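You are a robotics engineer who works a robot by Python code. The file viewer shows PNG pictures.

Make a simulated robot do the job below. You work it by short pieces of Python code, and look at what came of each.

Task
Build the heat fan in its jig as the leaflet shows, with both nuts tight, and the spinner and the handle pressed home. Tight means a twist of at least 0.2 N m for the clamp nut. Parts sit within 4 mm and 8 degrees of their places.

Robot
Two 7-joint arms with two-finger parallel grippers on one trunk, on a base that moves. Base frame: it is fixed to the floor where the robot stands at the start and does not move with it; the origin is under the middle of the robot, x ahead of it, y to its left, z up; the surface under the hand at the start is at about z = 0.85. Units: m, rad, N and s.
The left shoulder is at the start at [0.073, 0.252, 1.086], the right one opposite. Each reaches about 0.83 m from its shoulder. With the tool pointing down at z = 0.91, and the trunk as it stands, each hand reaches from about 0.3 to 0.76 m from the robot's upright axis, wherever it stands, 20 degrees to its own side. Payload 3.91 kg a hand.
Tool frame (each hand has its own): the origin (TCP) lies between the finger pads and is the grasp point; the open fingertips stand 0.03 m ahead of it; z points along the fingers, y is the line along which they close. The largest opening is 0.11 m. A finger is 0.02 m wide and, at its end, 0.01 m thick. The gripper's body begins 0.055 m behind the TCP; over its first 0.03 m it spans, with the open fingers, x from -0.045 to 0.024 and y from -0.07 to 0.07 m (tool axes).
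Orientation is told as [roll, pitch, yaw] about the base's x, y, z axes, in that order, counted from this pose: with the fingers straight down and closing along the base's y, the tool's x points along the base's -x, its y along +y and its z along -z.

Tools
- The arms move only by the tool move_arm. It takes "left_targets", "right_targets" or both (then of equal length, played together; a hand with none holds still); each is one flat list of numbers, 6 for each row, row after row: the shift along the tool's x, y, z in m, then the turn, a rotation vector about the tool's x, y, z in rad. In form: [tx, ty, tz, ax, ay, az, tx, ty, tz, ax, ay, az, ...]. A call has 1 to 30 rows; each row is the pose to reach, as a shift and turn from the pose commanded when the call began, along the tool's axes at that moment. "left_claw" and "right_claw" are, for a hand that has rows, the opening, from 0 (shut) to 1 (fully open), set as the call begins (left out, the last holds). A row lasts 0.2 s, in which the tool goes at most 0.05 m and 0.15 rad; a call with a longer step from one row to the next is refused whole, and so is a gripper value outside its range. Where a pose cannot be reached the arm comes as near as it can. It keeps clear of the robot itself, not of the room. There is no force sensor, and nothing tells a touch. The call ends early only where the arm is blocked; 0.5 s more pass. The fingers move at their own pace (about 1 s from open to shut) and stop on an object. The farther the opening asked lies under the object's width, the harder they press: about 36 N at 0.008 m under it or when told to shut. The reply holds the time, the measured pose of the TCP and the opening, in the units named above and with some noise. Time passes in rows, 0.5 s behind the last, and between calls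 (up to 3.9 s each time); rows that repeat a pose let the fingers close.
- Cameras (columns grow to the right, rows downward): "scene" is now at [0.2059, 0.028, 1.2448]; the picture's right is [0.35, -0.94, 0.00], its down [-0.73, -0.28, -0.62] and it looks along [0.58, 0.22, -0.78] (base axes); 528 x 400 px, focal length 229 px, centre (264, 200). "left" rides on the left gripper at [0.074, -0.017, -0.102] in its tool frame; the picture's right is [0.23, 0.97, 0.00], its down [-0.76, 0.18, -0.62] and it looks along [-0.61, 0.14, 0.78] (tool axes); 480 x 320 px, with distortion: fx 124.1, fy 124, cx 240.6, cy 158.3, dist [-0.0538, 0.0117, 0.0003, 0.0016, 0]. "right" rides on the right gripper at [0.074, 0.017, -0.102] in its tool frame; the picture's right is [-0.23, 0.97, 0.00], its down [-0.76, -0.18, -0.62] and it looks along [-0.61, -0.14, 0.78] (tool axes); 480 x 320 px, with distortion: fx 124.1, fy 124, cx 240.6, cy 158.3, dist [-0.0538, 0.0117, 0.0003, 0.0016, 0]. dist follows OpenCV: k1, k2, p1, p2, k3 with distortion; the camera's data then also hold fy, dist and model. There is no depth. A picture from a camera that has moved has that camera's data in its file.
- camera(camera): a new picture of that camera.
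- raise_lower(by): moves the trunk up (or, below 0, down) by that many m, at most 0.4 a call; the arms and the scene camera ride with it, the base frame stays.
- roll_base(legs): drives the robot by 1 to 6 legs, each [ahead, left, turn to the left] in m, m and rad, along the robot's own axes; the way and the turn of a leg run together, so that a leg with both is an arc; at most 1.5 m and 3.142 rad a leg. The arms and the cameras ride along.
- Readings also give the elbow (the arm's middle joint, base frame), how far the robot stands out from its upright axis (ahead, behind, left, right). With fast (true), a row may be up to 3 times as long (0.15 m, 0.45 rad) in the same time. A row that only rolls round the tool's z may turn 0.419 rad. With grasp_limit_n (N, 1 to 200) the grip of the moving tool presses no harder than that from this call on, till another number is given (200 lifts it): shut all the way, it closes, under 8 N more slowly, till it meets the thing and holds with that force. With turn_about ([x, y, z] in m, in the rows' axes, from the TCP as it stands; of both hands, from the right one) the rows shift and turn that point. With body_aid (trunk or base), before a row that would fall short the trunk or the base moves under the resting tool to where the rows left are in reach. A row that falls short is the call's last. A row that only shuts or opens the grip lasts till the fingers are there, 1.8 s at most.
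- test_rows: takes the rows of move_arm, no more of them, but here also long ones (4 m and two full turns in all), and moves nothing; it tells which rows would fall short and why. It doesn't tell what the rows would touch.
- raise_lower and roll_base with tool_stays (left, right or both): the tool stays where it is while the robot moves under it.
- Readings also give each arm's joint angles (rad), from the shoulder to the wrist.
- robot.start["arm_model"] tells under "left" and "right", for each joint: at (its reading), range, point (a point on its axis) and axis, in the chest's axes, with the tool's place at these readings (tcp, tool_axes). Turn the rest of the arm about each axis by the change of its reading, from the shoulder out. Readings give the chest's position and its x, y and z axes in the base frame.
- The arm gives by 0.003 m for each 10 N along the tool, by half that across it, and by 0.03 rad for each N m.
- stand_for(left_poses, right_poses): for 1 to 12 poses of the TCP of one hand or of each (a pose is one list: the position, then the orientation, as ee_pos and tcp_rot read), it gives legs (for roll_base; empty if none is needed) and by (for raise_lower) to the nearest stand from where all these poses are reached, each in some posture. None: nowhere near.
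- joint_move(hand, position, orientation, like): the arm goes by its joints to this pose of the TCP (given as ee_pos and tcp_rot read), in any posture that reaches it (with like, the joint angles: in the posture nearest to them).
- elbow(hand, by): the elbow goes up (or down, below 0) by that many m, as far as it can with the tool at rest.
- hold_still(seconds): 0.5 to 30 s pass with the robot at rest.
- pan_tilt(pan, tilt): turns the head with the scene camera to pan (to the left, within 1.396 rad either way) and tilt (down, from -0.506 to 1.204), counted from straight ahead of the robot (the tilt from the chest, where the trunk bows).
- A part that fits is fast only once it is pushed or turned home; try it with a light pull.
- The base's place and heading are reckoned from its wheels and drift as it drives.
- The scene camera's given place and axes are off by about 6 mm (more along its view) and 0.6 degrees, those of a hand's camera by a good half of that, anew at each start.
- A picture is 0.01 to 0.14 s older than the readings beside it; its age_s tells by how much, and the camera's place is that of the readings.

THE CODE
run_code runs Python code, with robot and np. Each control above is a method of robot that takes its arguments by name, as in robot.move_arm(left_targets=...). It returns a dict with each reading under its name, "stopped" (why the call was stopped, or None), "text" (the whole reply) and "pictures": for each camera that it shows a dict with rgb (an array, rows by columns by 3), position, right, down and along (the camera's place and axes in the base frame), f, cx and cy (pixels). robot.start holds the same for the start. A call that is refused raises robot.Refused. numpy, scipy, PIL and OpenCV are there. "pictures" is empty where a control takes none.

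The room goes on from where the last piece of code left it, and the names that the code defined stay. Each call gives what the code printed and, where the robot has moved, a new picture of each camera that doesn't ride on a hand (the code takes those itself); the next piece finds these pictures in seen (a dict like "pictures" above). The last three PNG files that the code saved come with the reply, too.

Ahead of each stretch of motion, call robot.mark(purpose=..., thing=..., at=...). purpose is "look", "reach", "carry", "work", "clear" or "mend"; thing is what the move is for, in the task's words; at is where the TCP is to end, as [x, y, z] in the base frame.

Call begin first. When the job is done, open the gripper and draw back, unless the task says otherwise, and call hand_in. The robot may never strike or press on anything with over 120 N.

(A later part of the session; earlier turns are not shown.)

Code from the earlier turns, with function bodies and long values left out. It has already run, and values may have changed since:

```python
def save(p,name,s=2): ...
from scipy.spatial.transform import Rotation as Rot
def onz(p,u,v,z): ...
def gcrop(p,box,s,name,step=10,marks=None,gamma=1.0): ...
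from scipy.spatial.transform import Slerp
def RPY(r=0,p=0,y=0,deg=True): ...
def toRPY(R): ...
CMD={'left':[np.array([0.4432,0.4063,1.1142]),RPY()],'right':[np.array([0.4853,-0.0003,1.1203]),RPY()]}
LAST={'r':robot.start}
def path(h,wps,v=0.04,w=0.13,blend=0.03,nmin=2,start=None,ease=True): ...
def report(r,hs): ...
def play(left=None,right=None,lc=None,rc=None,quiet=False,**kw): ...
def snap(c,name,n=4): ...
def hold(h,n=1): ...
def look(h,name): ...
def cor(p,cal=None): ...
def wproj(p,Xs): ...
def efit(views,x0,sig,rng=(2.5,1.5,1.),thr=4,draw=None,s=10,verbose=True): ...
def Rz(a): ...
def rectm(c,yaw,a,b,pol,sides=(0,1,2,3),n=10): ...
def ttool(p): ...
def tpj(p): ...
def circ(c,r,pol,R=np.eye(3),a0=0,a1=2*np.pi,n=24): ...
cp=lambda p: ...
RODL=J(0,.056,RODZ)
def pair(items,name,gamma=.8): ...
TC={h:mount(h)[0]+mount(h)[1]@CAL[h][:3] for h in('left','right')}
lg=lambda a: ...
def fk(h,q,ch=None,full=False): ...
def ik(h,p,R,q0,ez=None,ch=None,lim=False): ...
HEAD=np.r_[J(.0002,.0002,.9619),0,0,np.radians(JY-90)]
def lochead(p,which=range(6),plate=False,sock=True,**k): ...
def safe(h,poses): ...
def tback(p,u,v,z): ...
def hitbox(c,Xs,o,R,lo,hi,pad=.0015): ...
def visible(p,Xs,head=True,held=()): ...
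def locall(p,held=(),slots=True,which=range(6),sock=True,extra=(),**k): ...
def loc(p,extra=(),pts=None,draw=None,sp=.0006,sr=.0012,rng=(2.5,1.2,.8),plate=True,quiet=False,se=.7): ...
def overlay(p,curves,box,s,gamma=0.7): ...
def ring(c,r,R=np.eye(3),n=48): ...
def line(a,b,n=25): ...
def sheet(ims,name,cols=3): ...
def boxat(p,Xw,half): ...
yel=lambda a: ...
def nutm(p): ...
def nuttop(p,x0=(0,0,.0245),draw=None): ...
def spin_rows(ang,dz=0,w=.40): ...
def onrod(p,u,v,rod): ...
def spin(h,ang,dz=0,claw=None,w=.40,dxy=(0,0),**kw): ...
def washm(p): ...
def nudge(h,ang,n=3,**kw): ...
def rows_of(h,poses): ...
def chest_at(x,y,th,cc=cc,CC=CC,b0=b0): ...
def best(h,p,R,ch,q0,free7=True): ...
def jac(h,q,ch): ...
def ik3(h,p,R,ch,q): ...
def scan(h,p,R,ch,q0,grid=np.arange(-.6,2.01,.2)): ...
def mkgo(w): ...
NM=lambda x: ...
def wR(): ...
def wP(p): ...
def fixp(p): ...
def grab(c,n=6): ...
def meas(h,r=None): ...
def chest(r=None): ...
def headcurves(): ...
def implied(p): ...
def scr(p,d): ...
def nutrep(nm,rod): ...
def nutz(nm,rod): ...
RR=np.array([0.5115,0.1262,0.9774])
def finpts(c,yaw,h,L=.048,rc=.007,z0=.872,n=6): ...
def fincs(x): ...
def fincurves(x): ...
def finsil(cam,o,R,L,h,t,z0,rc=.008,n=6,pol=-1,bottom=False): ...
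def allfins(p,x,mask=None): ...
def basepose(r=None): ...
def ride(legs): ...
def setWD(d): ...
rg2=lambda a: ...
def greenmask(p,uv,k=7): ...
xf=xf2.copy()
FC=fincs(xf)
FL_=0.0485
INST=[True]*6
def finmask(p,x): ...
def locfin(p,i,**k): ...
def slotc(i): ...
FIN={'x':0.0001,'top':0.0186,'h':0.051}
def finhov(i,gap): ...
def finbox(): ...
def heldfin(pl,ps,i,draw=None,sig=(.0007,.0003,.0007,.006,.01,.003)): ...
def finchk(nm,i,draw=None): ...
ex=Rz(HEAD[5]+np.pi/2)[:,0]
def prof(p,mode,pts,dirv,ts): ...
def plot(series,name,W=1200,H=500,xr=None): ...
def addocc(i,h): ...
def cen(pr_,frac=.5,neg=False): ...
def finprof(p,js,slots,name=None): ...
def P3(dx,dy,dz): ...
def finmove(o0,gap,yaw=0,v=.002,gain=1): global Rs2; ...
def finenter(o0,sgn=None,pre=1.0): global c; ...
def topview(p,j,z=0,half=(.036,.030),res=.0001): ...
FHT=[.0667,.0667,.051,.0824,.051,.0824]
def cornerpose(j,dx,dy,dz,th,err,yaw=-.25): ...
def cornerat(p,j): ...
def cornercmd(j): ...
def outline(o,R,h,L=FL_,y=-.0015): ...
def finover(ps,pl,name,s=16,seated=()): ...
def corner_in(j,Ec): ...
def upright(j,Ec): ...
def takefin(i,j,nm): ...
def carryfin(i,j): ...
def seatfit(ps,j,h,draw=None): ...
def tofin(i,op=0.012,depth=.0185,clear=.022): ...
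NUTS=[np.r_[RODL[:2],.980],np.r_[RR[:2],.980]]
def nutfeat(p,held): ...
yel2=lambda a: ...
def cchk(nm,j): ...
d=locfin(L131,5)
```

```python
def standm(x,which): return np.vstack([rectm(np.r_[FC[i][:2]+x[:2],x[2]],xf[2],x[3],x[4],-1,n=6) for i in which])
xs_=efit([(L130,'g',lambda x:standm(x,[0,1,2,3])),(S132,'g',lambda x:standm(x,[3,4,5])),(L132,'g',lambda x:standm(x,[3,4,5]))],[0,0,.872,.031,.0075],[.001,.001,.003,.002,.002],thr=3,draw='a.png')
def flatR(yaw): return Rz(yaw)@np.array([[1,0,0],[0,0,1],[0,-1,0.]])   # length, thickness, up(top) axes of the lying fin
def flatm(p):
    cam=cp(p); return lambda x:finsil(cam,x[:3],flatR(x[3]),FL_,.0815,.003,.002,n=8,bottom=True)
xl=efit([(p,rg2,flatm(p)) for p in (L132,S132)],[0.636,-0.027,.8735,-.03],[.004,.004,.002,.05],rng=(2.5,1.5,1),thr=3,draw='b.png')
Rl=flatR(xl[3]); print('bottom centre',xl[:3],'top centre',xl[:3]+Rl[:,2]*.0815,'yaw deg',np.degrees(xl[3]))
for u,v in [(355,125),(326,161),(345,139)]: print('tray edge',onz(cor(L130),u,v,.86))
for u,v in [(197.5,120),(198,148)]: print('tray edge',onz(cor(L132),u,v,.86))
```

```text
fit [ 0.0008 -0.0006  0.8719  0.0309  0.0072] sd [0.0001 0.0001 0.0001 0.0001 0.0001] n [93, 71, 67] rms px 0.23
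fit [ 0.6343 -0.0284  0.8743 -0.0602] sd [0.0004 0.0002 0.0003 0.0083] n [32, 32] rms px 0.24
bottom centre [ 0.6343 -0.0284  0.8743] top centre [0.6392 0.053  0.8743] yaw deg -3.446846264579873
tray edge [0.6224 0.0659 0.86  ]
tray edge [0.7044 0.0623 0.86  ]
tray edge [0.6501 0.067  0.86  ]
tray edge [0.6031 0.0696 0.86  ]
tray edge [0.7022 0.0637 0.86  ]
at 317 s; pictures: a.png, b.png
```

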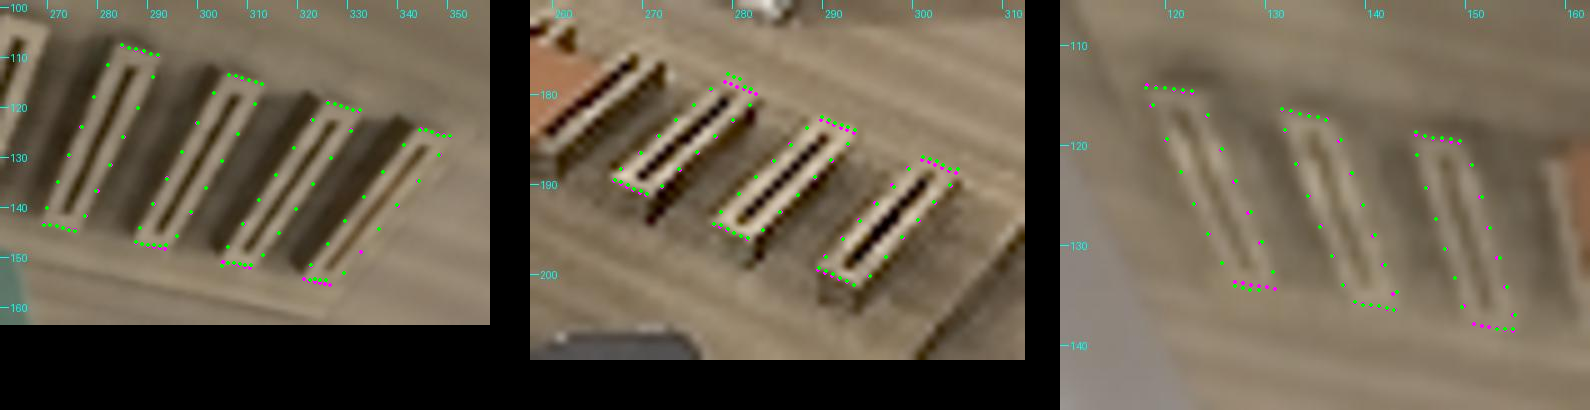

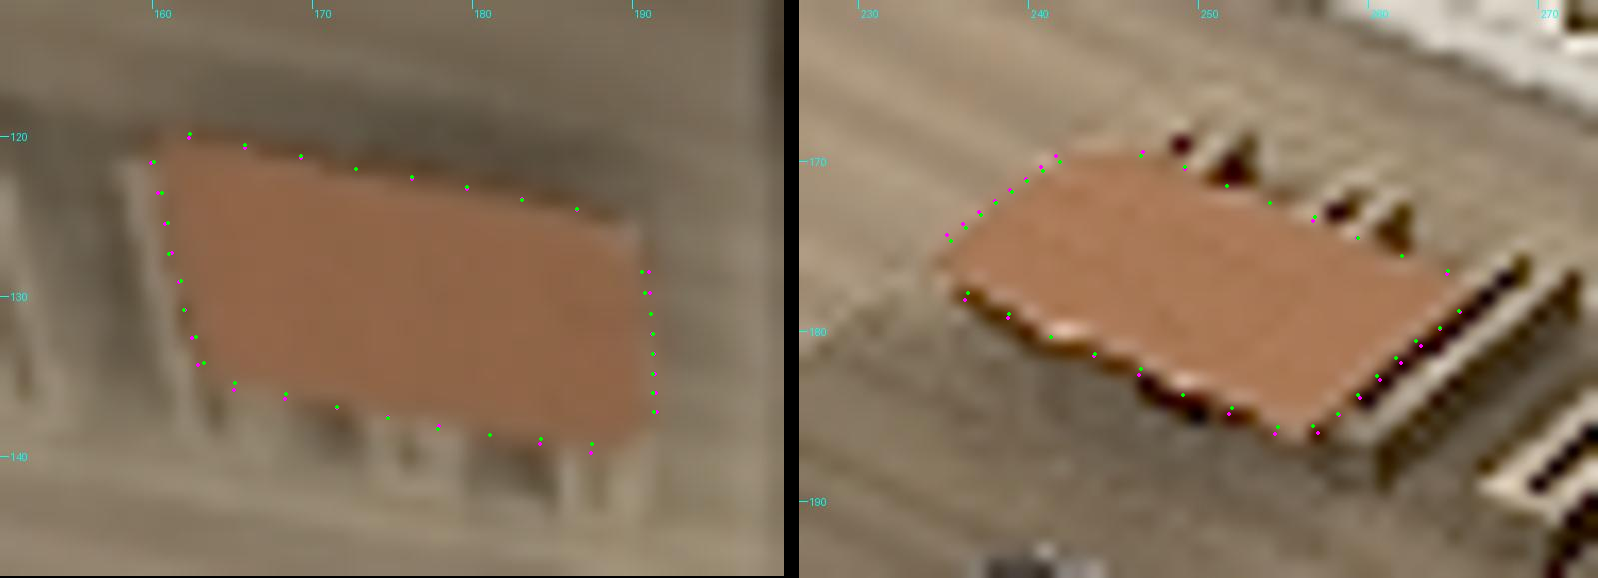

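```python
Rx_=lambda d:Rot.from_euler('x',d,degrees=True).as_matrix()
YL=np.degrees(xl[3]); YJ=np.degrees(HEAD[5])+90
def Rpick(al): return Rz(xl[3])@Rx_(-al)@RPY(0,0,-90)
def Rins(al): return Rz(np.radians(YJ))@Rx_(90-al)@RPY(0,0,-90)
ch_=chest(); q0=np.array(LAST['r']['left_joint angles'])
def segdist(a,b,P):
    t=np.clip((P-a)@(b-a)/((b-a)@(b-a)),0,1); return np.linalg.norm(P-(a+t[:,None]*(b-a)),axis=1).min()
finP=np.array([slotc(j)+ex*s+[0,0,h-.011] for j,h in enumerate([.051,.0667,.0824,.0824,.0667,.051]) for s in (-.024,0,.024)])
for al in (0,10,20,30):
    R=Rpick(al); p=np.array([0.6395,0.060,0.8735])-R[:,2]*.0205
    q=np.array([-.4,2.2,.7,1.4,2,-1.4,-1.2]); m,j,qb,el=scan('left',p,R,ch_,q); pts=jac('left',qb,ch_)[3]
    print('pick',al,'%.2f'%m,j,np.round(qb,2),'elbow',np.round(pts[3],2),'wrist',np.round(pts[5],3),'forearm to fins %.3f'%segdist(pts[3],pts[5],finP))
    for ez in (1.1,1.15,1.2):
        q2,e=ik('left',p,R,qb,ez=ez); pts=jac('left',q2,ch_)[3]; print('     ez',ez,np.round(q2,2),'%.3f'%segdist(pts[3],pts[5],finP))
    R=Rins(al); p=slotc(3)+[0,0,.0824-.011-.019]-R[:,2]*.0205
    q=qb.copy()
    for t in np.linspace(0,1,8)[1:]:
        Rt=Slerp([0,1],Rot.from_matrix([Rpick(al),R]))(t).as_matrix(); q,e=ik('left',(1-t)*np.array([0.64,0.06,1.0])+t*p,Rt,q)
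    pts=jac('left',q,ch_)[3]; print('  ins',np.round(q,2),'%.4f'%e,'elbow',np.round(pts[3],2),'wrist',np.round(pts[5],3))
    m,j,qb,el=scan('left',p,R,ch_,q); print('  best %.2f'%m,j,np.round(qb,2),np.round(el,2))
```

```text
pick 0 0.51 2 [-0.53  2.06  0.8   1.35  1.87 -1.32 -1.25] elbow [0.35 0.14 1.15] wrist [0.64  0.06  1.084] forearm to fins 0.104
     ez 1.1 [-0.89  1.97  1.37  1.35  1.64 -1.51 -1.21] 0.081
     ez 1.15 [-0.53  2.06  0.8   1.35  1.87 -1.33 -1.25] 0.104
     ez 1.2 [-0.32  2.22  0.36  1.35  2.16 -1.13 -1.35] 0.123
  ins [-0.13  2.19  0.17  2.05  0.85 -2.16 -0.66] 0.0000 elbow [0.33 0.13 1.22] wrist [ 0.499 -0.035  1.025]
  best 0.04 6 [-0.1   2.41  0.    2.05  1.05 -1.97 -0.51] [0.34 0.08 1.26]
pick 10 0.54 2 [-0.54  2.03  0.8   1.27  2.05 -1.3  -1.4 ] elbow [0.34 0.15 1.14] wrist [0.642 0.096 1.081] forearm to fins 0.082
     ez 1.1 [-0.88  1.95  1.34  1.27  1.82 -1.46 -1.33] 0.066
     ez 1.15 [-0.5   2.04  0.74  1.27  2.09 -1.28 -1.41] 0.084
     ez 1.2 [-0.32  2.23  0.27  1.27  2.44 -1.1  -1.56] 0.102
  ins [-0.02  2.12  0.2   2.06  0.91 -2.09 -0.75] 0.0000 elbow [0.31 0.15 1.22] wrist [ 0.499 -0.032  1.061]
  best 0.14 6 [ 0.02  2.37  0.    2.06  1.11 -1.86 -0.59] [0.32 0.1  1.28]
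pick 20 0.56 2 [-0.58  2.01  0.8   1.17  2.25 -1.3  -1.55] elbow [0.34 0.16 1.14] wrist [0.644 0.132 1.071] forearm to fins 0.059
     ez 1.1 [-0.86  1.94  1.28  1.17  2.03 -1.42 -1.47] 0.048
     ez 1.15 [-0.5   2.05  0.64  1.17  2.34 -1.26 -1.59] 0.064
     ez 1.2 [-0.34  2.27  0.13  1.17  2.79 -1.12 -1.82] 0.083
  ins [ 0.08  2.05  0.23  2.05  0.98 -2.04 -0.84] 0.0000 elbow [0.29 0.17 1.21] wrist [ 0.5   -0.022  1.097]
  best 0.23 6 [ 0.14  2.32  0.    2.05  1.19 -1.78 -0.69] [0.3  0.12 1.28]
pick 30 0.41 1 [-0.75  1.97  1.    1.06  2.36 -1.38 -1.66] elbow [0.34 0.16 1.11] wrist [0.646 0.165 1.056] forearm to fins 0.033
     ez 1.1 [-0.85  1.95  1.18  1.06  2.27 -1.42 -1.63] 0.028
     ez 1.15 [-0.51  2.09  0.51  1.06  2.66 -1.28 -1.8 ] 0.046
     ez 1.2 [-0.42  2.4  -0.15  1.06  3.35 -1.24 -2.16] 0.070
  ins [-0.11  1.8   0.68  2.03  0.88 -2.17 -1.07] 0.0000 elbow [0.27 0.2  1.14] wrist [ 0.501 -0.007  1.13 ]
  best 0.29 6 [ 0.25  2.26  0.    2.03  1.26 -1.71 -0.81] [0.27 0.14 1.28]
at 317 s; pictures: none, as the robot has not moved
```

```python
Rl=flatR(xl[3]); TOPL=xl[:3]+Rl[:,2]*.0815
gp=TOPL-Rl[:,2]*.019; gp[2]=0.872+0.0295
c=CMD['left'][0].copy()
go=path('left',[(c+[0.01,-0.005,0.018],RPY(0,-2,-10)),((0.60,0.07,1.09),RPY(0,0,-55)),(np.r_[gp[:2],1.0],Rpick(0)),(gp+[0,0,.03],None)],v=.03,blend=.025)
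robot.mark(purpose='mend',thing='fin',at=[float(v) for v in gp])
play(left=safe('left',go),lc=0.064)
def clearance():
    q=np.array(LAST['r']['left_joint angles']); pts=jac('left',q,chest())[3]; print('elbow',np.round(pts[3],3),'wrist',np.round(pts[5],3),'forearm axis to fins %.3f'%segdist(pts[3],pts[5],finP))
clearance(); look('left','L133'); snap('scene','S133'); save(L133,'a.png',2); save(S133,'b.png',2)
```

```text
left pos [0.6387 0.0331 0.9316] err mm [ 0.6 -0.9  0.1] rot err [-0.002  0.001  0.005] open 0.0641 q [-0.419, 2.11, 0.747, 1.388, 1.927, -1.363, -1.187]
t 320.5 stopped None chest [0.0459, -0.334, 1.0946] base [-0.0109, -0.3229, -0.248]
elbow [0.352 0.135 1.175] wrist [0.638 0.032 1.121] forearm axis to fins 0.139
L133 tool [0.6391 0.0315 0.9325] [ -0.    -0.07 -93.1 ] cmd-err mm [ 1.  -2.6  1. ] rot [-0.0013  0.0001  0.0061]
at 321 s; pictures: scene, a.png, b.png
```

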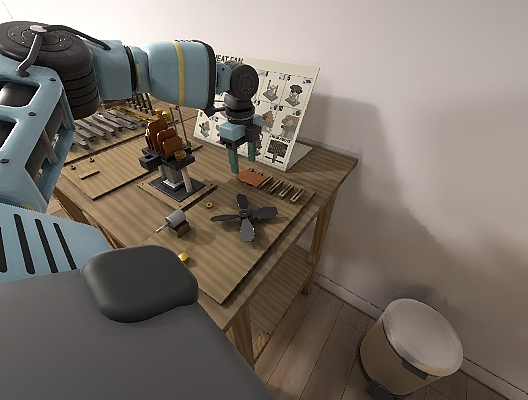

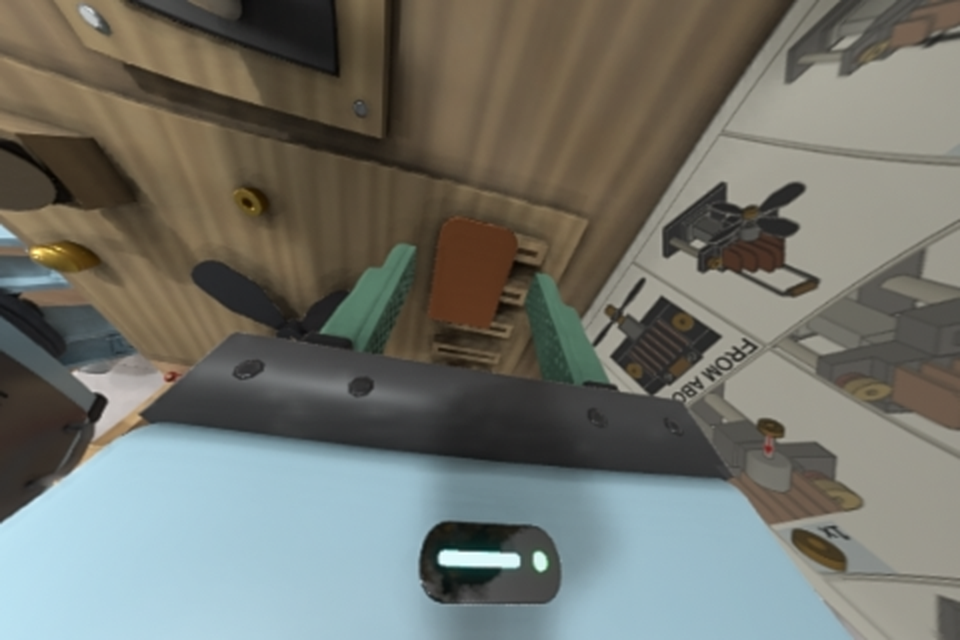

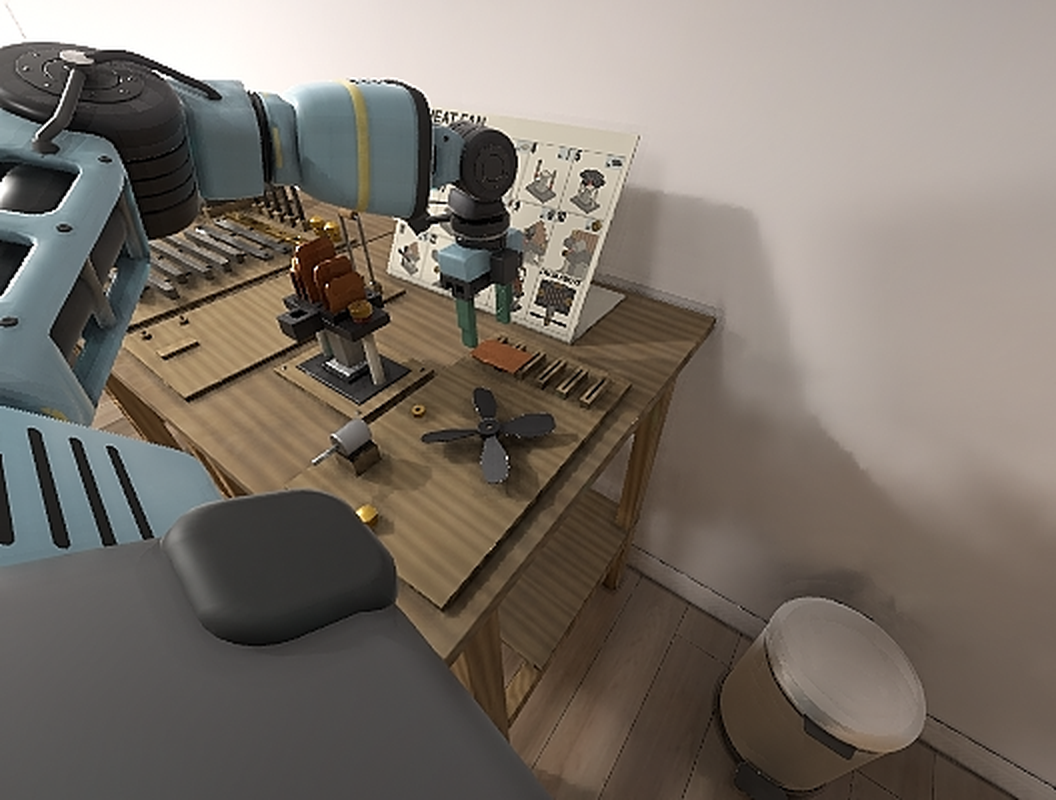

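```python
def locstand(p,pts=None,**k):
    k.setdefault('sp',.001); locall(p,slots=False,pts=pts,**k)
locstand(L133,pts={'BR':(180,53.7),'collar':(124.8,100.7)})
xl=efit([(p,rg2,flatm(p)) for p in (L133,L132,S132)],xl,[.003,.003,.001,.03],rng=(2,1.2,1),thr=3,draw='b.png')
x1=efit([(L133,rg2,lambda x:finsil(cp(L133),x[:3],flatR(x[3]),x[4],x[5],.003,.002,n=10,bottom=True))],np.r_[xl[:2],.8735,xl[3],FL_,.0815],[.003,.003,.0002,.03,.002,.002],rng=(2,1.2,1),thr=3)
a,b=ttool(L133); Rl=flatR(xl[3]); TOPL=xl[:3]+Rl[:,2]*.0815; print('top centre in tool',b.T@(TOPL-a),np.degrees(xl[3]),np.degrees(toRPY(b)[2])+90)
```

```text
L133 shift [-1.9  0.4  0.4] [0.0002 0.0003 0.0002] n [26] med px 0.38 [[-0.7, 0.3], [0.4, 0.3]]
  true tool [0.6371 0.0319 0.9329] [ -0.02  -0.06 -93.08] minus cmd [-0.9 -2.1  1.4]
fit [ 0.6333 -0.0285  0.875  -0.0665] sd [0.0002 0.0001 0.0002 0.0041] n [32, 32, 32] rms px 0.28
fit [ 0.6333 -0.0296  0.8735 -0.0656  0.0501  0.082 ] sd [0.0002 0.0002 0.0002 0.0042 0.0002 0.0002] n [40] rms px 0.20
top centre in tool [0.021  0.0005 0.0579] -3.808330129271364 -3.0810548133281372
at 321 s; pictures: b.png
```

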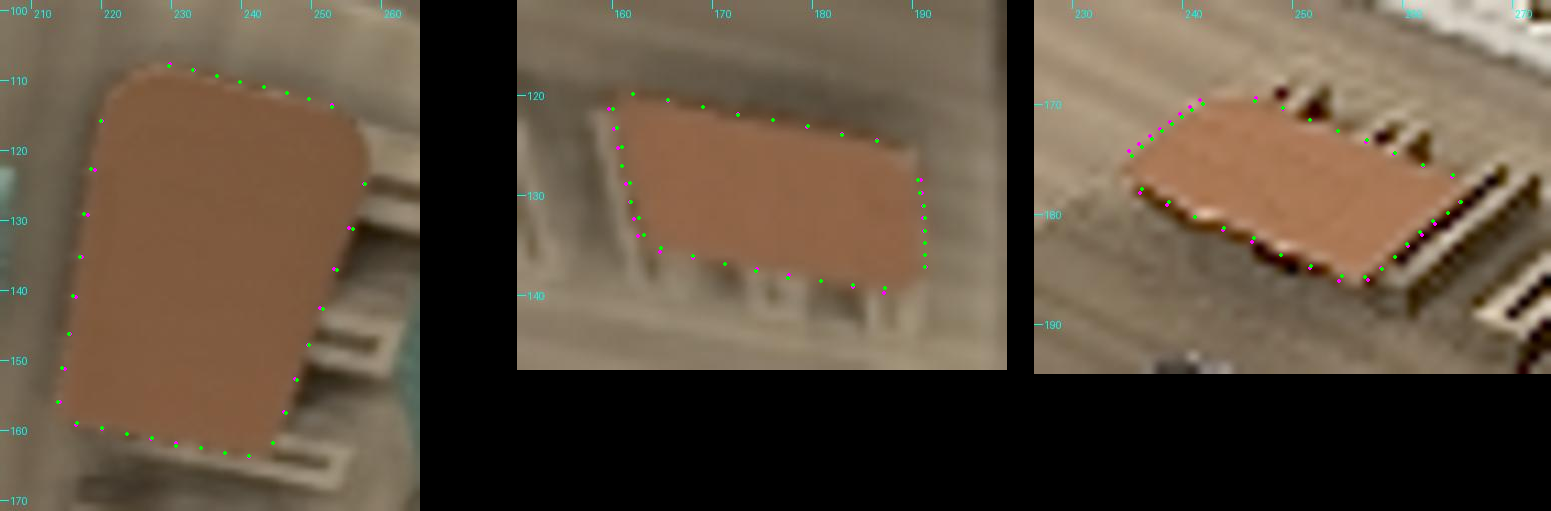

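```python
c=CMD['left'][0].copy(); Rq=Rz(np.radians(-.55))@CMD['left'][1]
play(left=path('left',[(c+[0.0006,0.001,-0.022],Rq),(c+[0.0006,0.001,-0.0305],Rq)],v=.007))
play(left=hold('left'),lc=0,grasp_limit_n=8)
look('left','L134'); locstand(L134,pts=None); gcrop(L134,(190,100,290,175),12,'a.png',gamma=.7)
```

```text
left pos [0.6383 0.0346 0.9008] err mm [-0.4 -0.4 -0.2] rot err [-0.002 -0.001  0.009] open 0.0641 q [-0.476, 2.108, 0.737, 1.388, 1.916, -1.297, -1.199]
t 322.1 stopped None chest [0.0459, -0.3341, 1.0946] base [-0.0109, -0.3229, -0.248]
left pos [0.6383 0.0347 0.9009] err mm [-0.4 -0.3 -0.1] rot err [-0.002 -0.001  0.009] open 0.0495 q [-0.476, 2.108, 0.737, 1.388, 1.916, -1.297, -1.199]
t 323.6 stopped None chest [0.0459, -0.3341, 1.0946] base [-0.0109, -0.3229, -0.248]
L134 tool [0.6395 0.0354 0.9013] [  0.05  -0.1  -93.61] cmd-err mm [0.8 0.4 0.3] rot [-0.0018 -0.0008  0.0068]
L134 shift [-1.3 -0.8  0.2] [-0.0001  0.0002  0.0001] n [19] med px 0.30 
  true tool [0.6381 0.0346 0.9015] [  0.04  -0.1  -93.6 ] minus cmd [-0.5 -0.4  0.5]
at 324 s; pictures: scene, a.png
```

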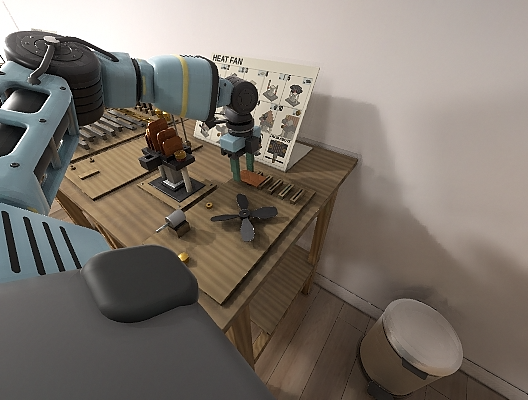

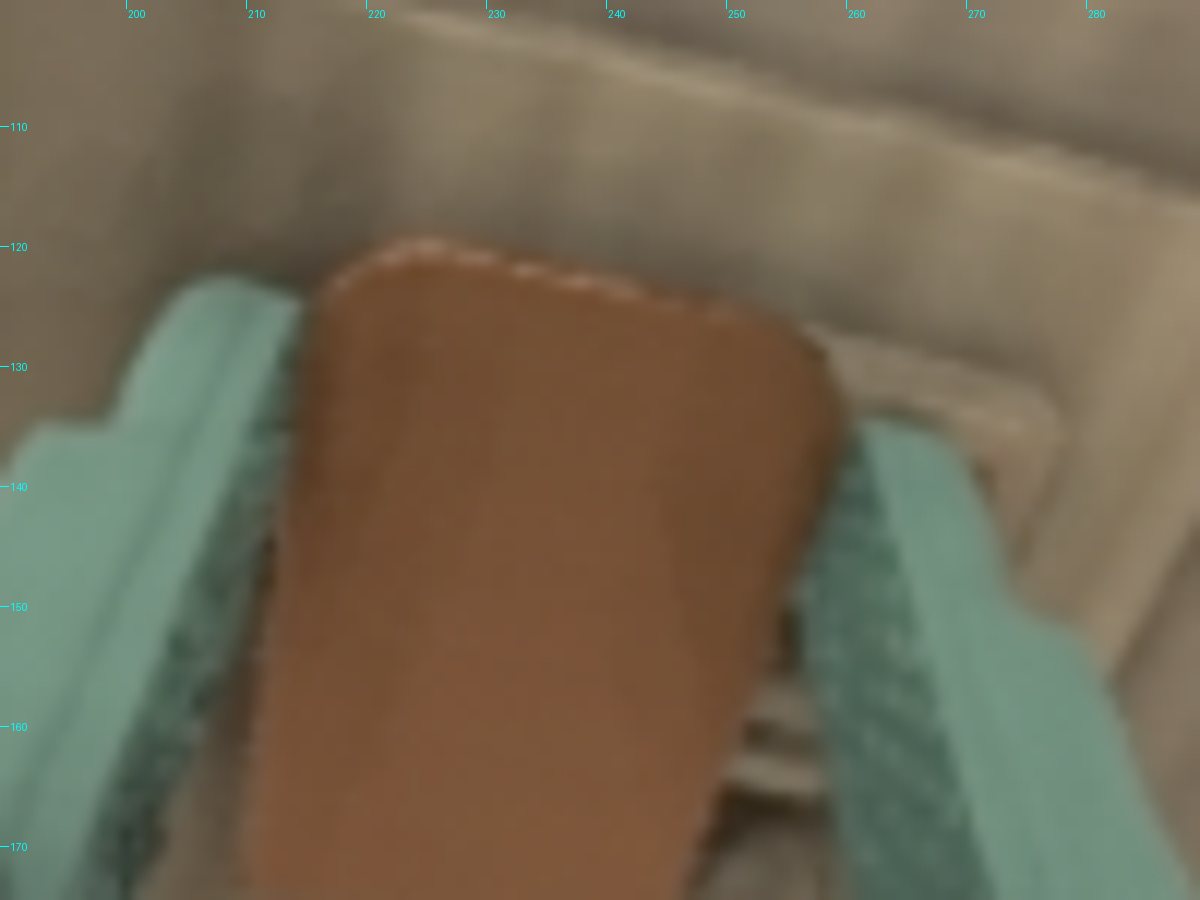

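```python
c=CMD['left'][0].copy()
play(left=path('left',[(c+Rl[:,2]*.026+Rl[:,0]*.006,None)],v=.007))
look('left','L135'); snap('scene','S135'); locstand(L135); locall(S135,quiet=True); a,b=ttool(L135); clearance()
x0=np.r_[xl[:2]+(Rl[:,2]*.026+Rl[:,0]*.006)[:2],.8735,xl[3]]
def flat2(p,x0,L=.0498,h=.082):
    cam=cp(p); f=lambda x:finsil(cam,x[:3],flatR(x[3]),L,h,.003,.002,n=10,rc=.011,bottom=True); M=f(x0)
    m=greenmask(p,wproj(p,M[:,:3]),5) if p['cam']!='scene' else visible(p,M[:,:3]); return (p,rg2,lambda x:f(x)[m])
xl2=efit([flat2(p,x0) for p in (L135,S135)],x0,[.003,.003,.0005,.03],rng=(2,1.2,1),thr=3,draw='b.png')
Rl=flatR(xl2[3]); TOPL=xl2[:3]+Rl[:,2]*.082; print(TOPL,'in tool',b.T@(TOPL-a)); gcrop(L135,(190,100,290,175),12,'a.png',gamma=.7)
```

```text
left pos [0.6475 0.0602 0.9006] err mm [ 1.1 -0.4 -0.4] rot err [-0.002 -0.001  0.009] open 0.0495 q [-0.492, 2.098, 0.737, 1.306, 1.93, -1.311, -1.285]
t 325.3 stopped None chest [0.0459, -0.334, 1.0946] base [-0.0109, -0.3229, -0.248]
L135 tool [0.6465 0.0619 0.901 ] [ -0.04  -0.04 -93.61] cmd-err mm [0.1 1.4 0. ] rot [-0.0006  0.0008  0.0068]
L135 shift [-0.4 -2.1  0.5] [-0.0003  0.0003  0.0002] n [25] med px 0.10 
  true tool [0.6461 0.0597 0.9016] [ -0.06  -0.05 -93.59] minus cmd [-0.3 -0.8  0.6]
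elbow [0.355 0.137 1.16 ] wrist [0.646 0.061 1.091] forearm axis to fins 0.111
fit [ 0.6418 -0.0033  0.8755 -0.0464] sd [0.0003 0.0001 0.0002 0.0078] n [19, 28] rms px 0.31
[0.6456 0.0786 0.8755] in tool [ 0.0188 -0.0017  0.026 ]
at 325 s; pictures: scene, b.png, a.png
```

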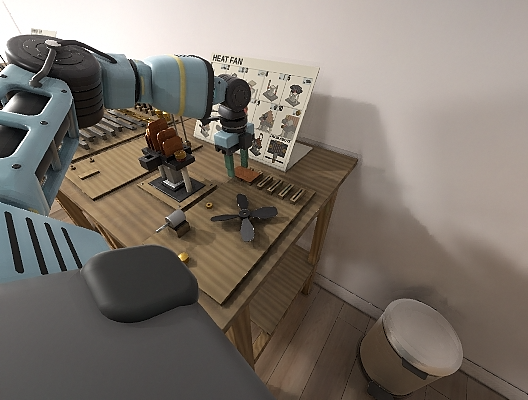

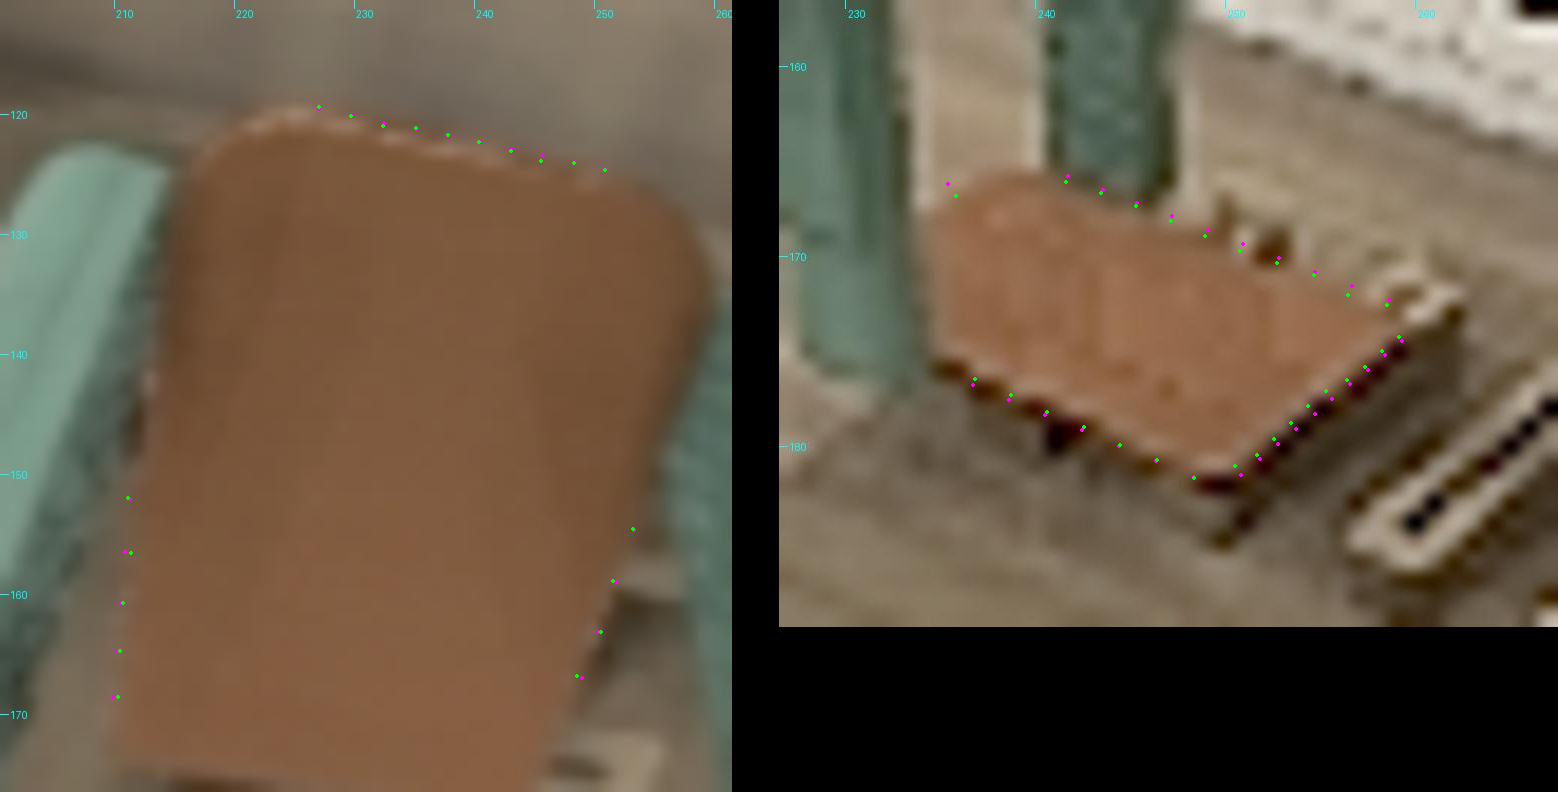

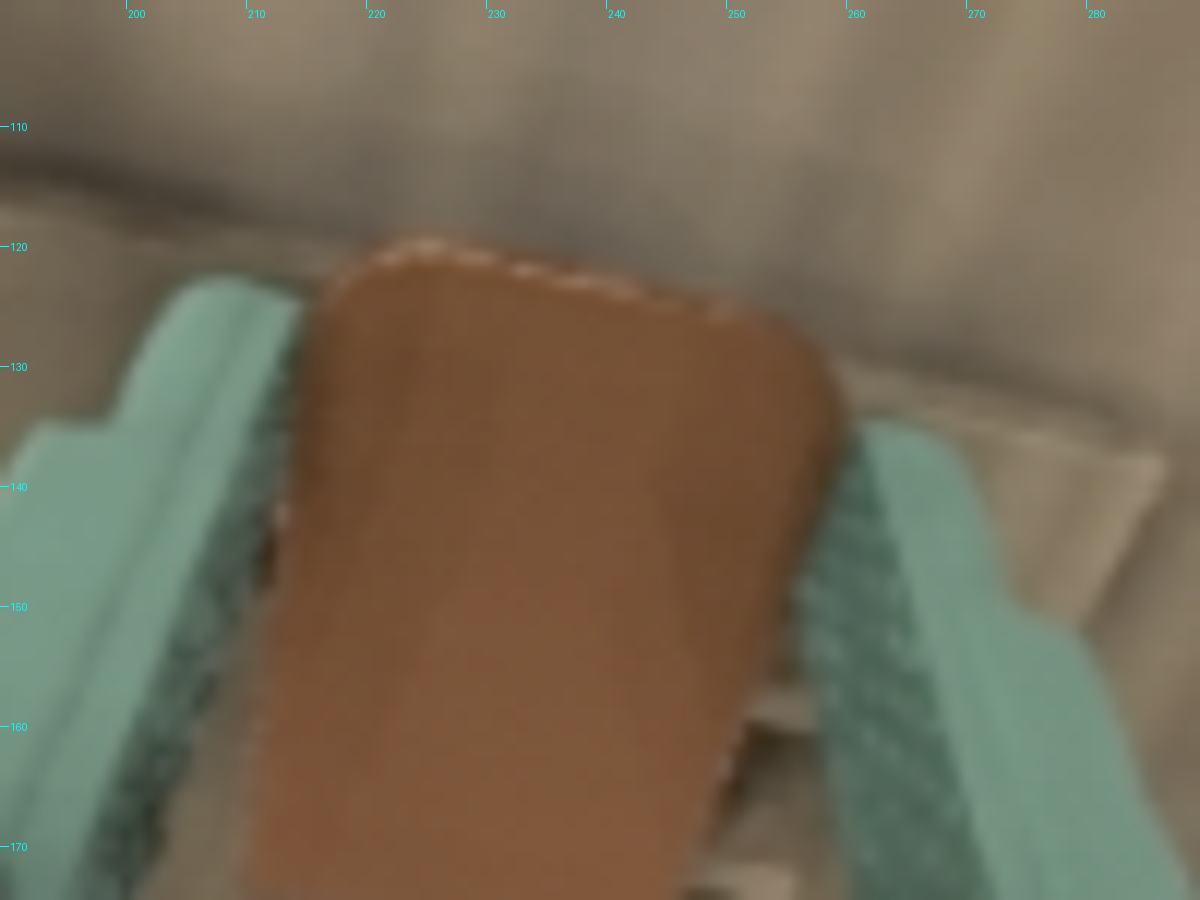

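```python
play(left=hold('left'),lc=0.061,quiet=True)
r=robot.elbow(hand='left',by=0.045); LAST['r']=r; report(r,['left']); clearance()
AL=10; Rp_=Rz(np.radians(-3.95))@Rx_(-AL)@RPY(0,0,-90)
ct=np.array([0.6457,0.0605,0.8738]); g=ct-Rp_[:,2]*.0205+[0.0003,0.0003,0]
c=CMD['left'][0].copy(); print(c,g)
play(left=safe('left',path('left',[(g+[0,0,.0075],Rp_),(g,None)],v=.004,w=.06,blend=.003)))
clearance(); look('left','L136'); snap('scene','S136'); locstand(L136); locall(S136,quiet=True); a,b=ttool(L136)
xl3=efit([flat2(p,xl2) for p in (L136,S136)],np.r_[xl2[:2],.8735,xl2[3]],[.003,.003,.0005,.03],rng=(2,1.2,1),thr=3,draw='b.png')
print('contact centre in tool',b.T@(xl3[:3]+flatR(xl3[3])[:,2]*.0635-a)); save(S136,'a.png',2)
```

```text
left pos [0.6469 0.0602 0.9014] err mm [ 0.5 -0.4  0.4] rot err [-0.004 -0.001  0.009] open 0.0608 q [-0.349, 2.224, 0.412, 1.306, 2.154, -1.168, -1.361]
t 326.9 stopped None chest [0.0459, -0.3343, 1.0946] base [-0.0109, -0.3229, -0.248]
elbow [0.362 0.114 1.197] wrist [0.647 0.059 1.091] forearm axis to fins 0.127
[0.6464 0.0606 0.901 ] [0.6462 0.0644 0.894 ]
left pos [0.6456 0.0643 0.8939] err mm [-0.6 -0.1 -0.1] rot err [ 0.001 -0.001  0.007] open 0.0608 q [-0.41, 2.145, 0.494, 1.232, 2.267, -1.194, -1.491]
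t 328.6 stopped None chest [0.0459, -0.3341, 1.0946] base [-0.0109, -0.3229, -0.248]
elbow [0.356 0.131 1.175] wrist [0.648 0.096 1.081] forearm axis to fins 0.096
L136 tool [0.647  0.0654 0.8932] [ -0.    -9.84 -93.45] cmd-err mm [ 0.8  1.  -0.7] rot [ 0.0028 -0.0001  0.0088]
L136 shift [-1.1 -1.6  1. ] [-0.0002  0.0002  0.0002] n [20] med px 0.08 
  true tool [0.6459 0.0638 0.8943] [ -0.01  -9.85 -93.43] minus cmd [-0.3 -0.6  0.3]
fit [ 0.6417 -0.0027  0.8749 -0.065 ] sd [0.0002 0.0001 0.0002 0.0047] n [26, 33] rms px 0.33
contact centre in tool [0.0003 0.0001 0.0196]
at 329 s; pictures: scene, b.png, a.png
```

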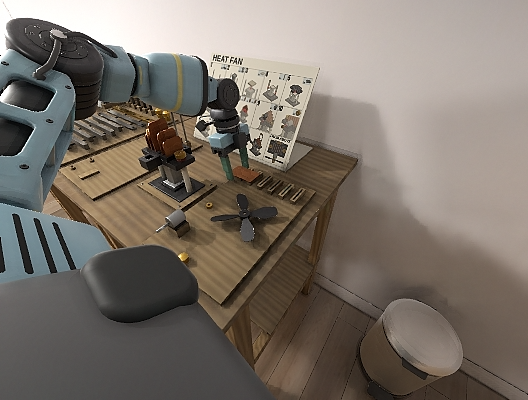

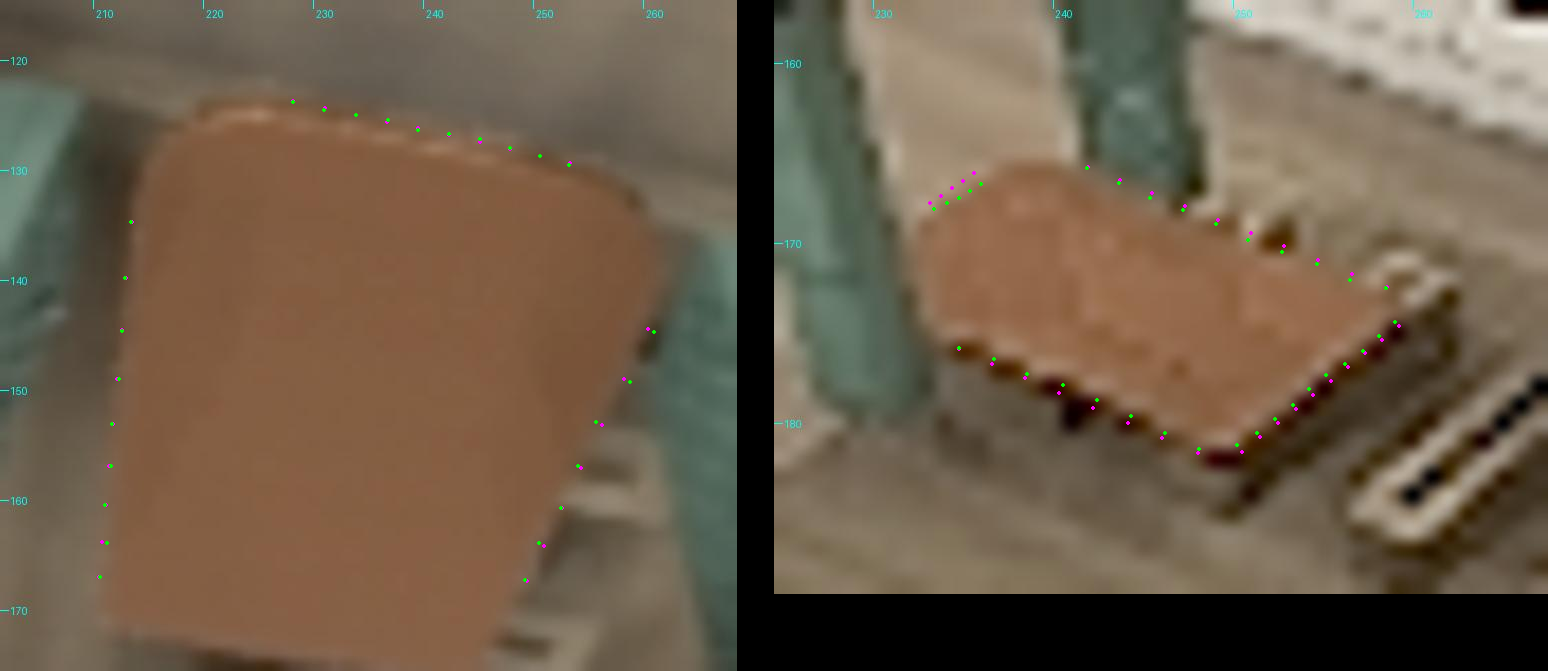

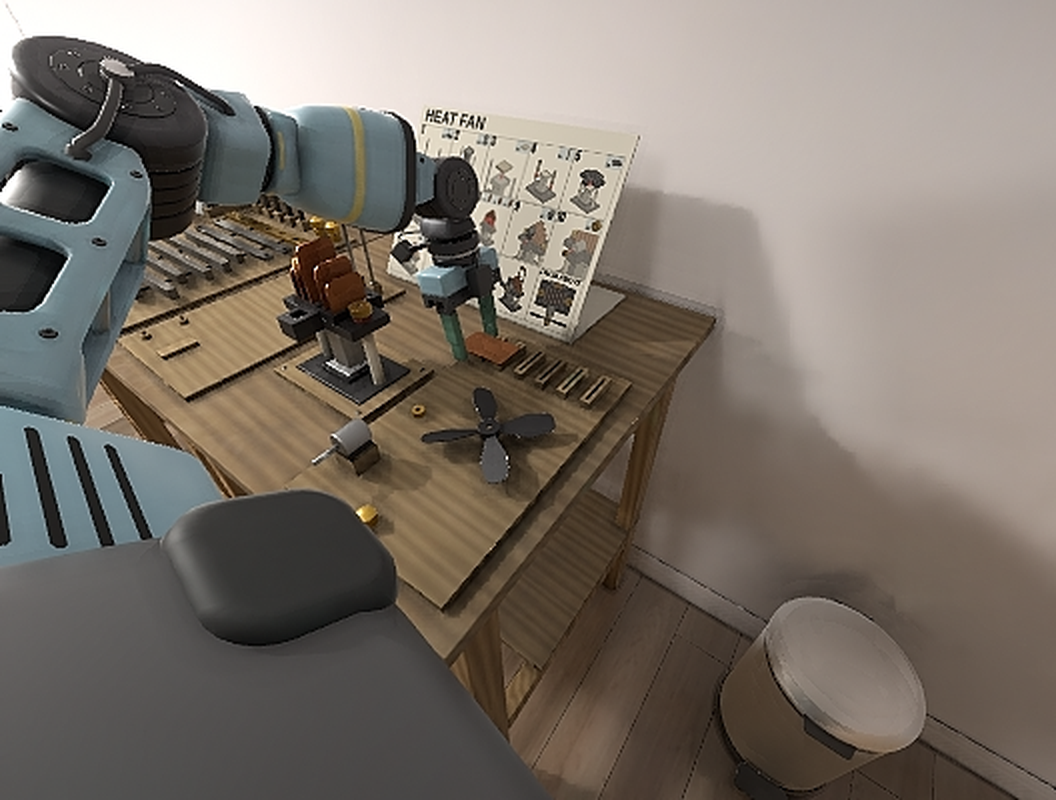

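```python
play(left=hold('left'),lc=0,grasp_limit_n=28)
look('left','L137'); locstand(L137); a,b=ttool(L137)
def tfin(x): return np.array(x[:3]),Rot.from_rotvec(x[3:6]).as_matrix()@FR0
FR0=b.T@flatR(xl3[3]); fo0=b.T@(np.r_[xl3[:2],.8737]-a)
def inhandfin(p,x0,sig,draw=None,L=.0498):
    f=lambda x:finsil(TC['left'],*tfin(x),L,.082,.003,.002,n=12,rc=.011,bottom=True); M=f(x0); uv=tpj(p)(0,M[:,:3]); m=greenmask(p,uv,5)
    return efit([(p,rg2,lambda x:f(x)[m],tpj(p))],x0,sig,rng=(2,1.2,1),thr=3,draw=draw)
xa=inhandfin(L137,np.r_[fo0,0,0,0],[.002,.002,.002,.002,.002,.01]); print(fo0)
c=CMD['left'][0].copy()
play(left=path('left',[(c+[0,0,.02],None)],v=.008))
look('left','L138'); xb=inhandfin(L138,xa,[.002,.002,.002,.01,.02,.01],draw='b.png'); pair([(L137,(195,110,280,185),8),(L138,(195,110,280,185),8)],'a.png')
```

```text
left pos [0.6455 0.0644 0.8939] err mm [-0.7  0.  -0.1] rot err [-0.005 -0.005  0.008] open 0.0491 q [-0.408, 2.14, 0.496, 1.234, 2.267, -1.189, -1.494]
t 329.6 stopped None chest [0.0458, -0.3341, 1.0946] base [-0.0109, -0.3229, -0.248]
L137 tool [0.6468 0.0641 0.8937] [  0.26 -10.13 -93.56] cmd-err mm [ 0.5 -0.2 -0.3] rot [-0.0025 -0.0043  0.0076]
L137 shift [-1.  -0.4  0.5] [-0.0001  0.0001  0.0001] n [21] med px 0.05 
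  true tool [0.6458 0.0637 0.8942] [  0.25 -10.13 -93.55] minus cmd [-0.4 -0.7  0.2]
fit [-0.0625 -0.0005  0.0312 -0.0003  0.0002 -0.0093] sd [0.0002 0.0002 0.0005 0.002  0.002  0.0062] n [25] rms px 0.20
[-0.0619 -0.0001  0.0319]
left pos [0.6468 0.0645 0.9141] err mm [0.6 0.1 0.1] rot err [-0.005 -0.005  0.008] open 0.0491 q [-0.347, 2.152, 0.463, 1.232, 2.288, -1.223, -1.496]
t 331.1 stopped None chest [0.0466, -0.3334, 1.0937] base [-0.0109, -0.3229, -0.248]
L138 tool [0.6473 0.066  0.9146] [  0.31 -10.13 -93.46] cmd-err mm [1.  1.7 0.6] rot [-0.0026 -0.0052  0.0096]
fit [-0.0625 -0.0003  0.0318 -0.004   0.0057 -0.0053] sd [0.0007 0.0002 0.0007 0.0097 0.018  0.0068] n [22] rms px 0.22
at 331 s; pictures: scene, b.png, a.png
```

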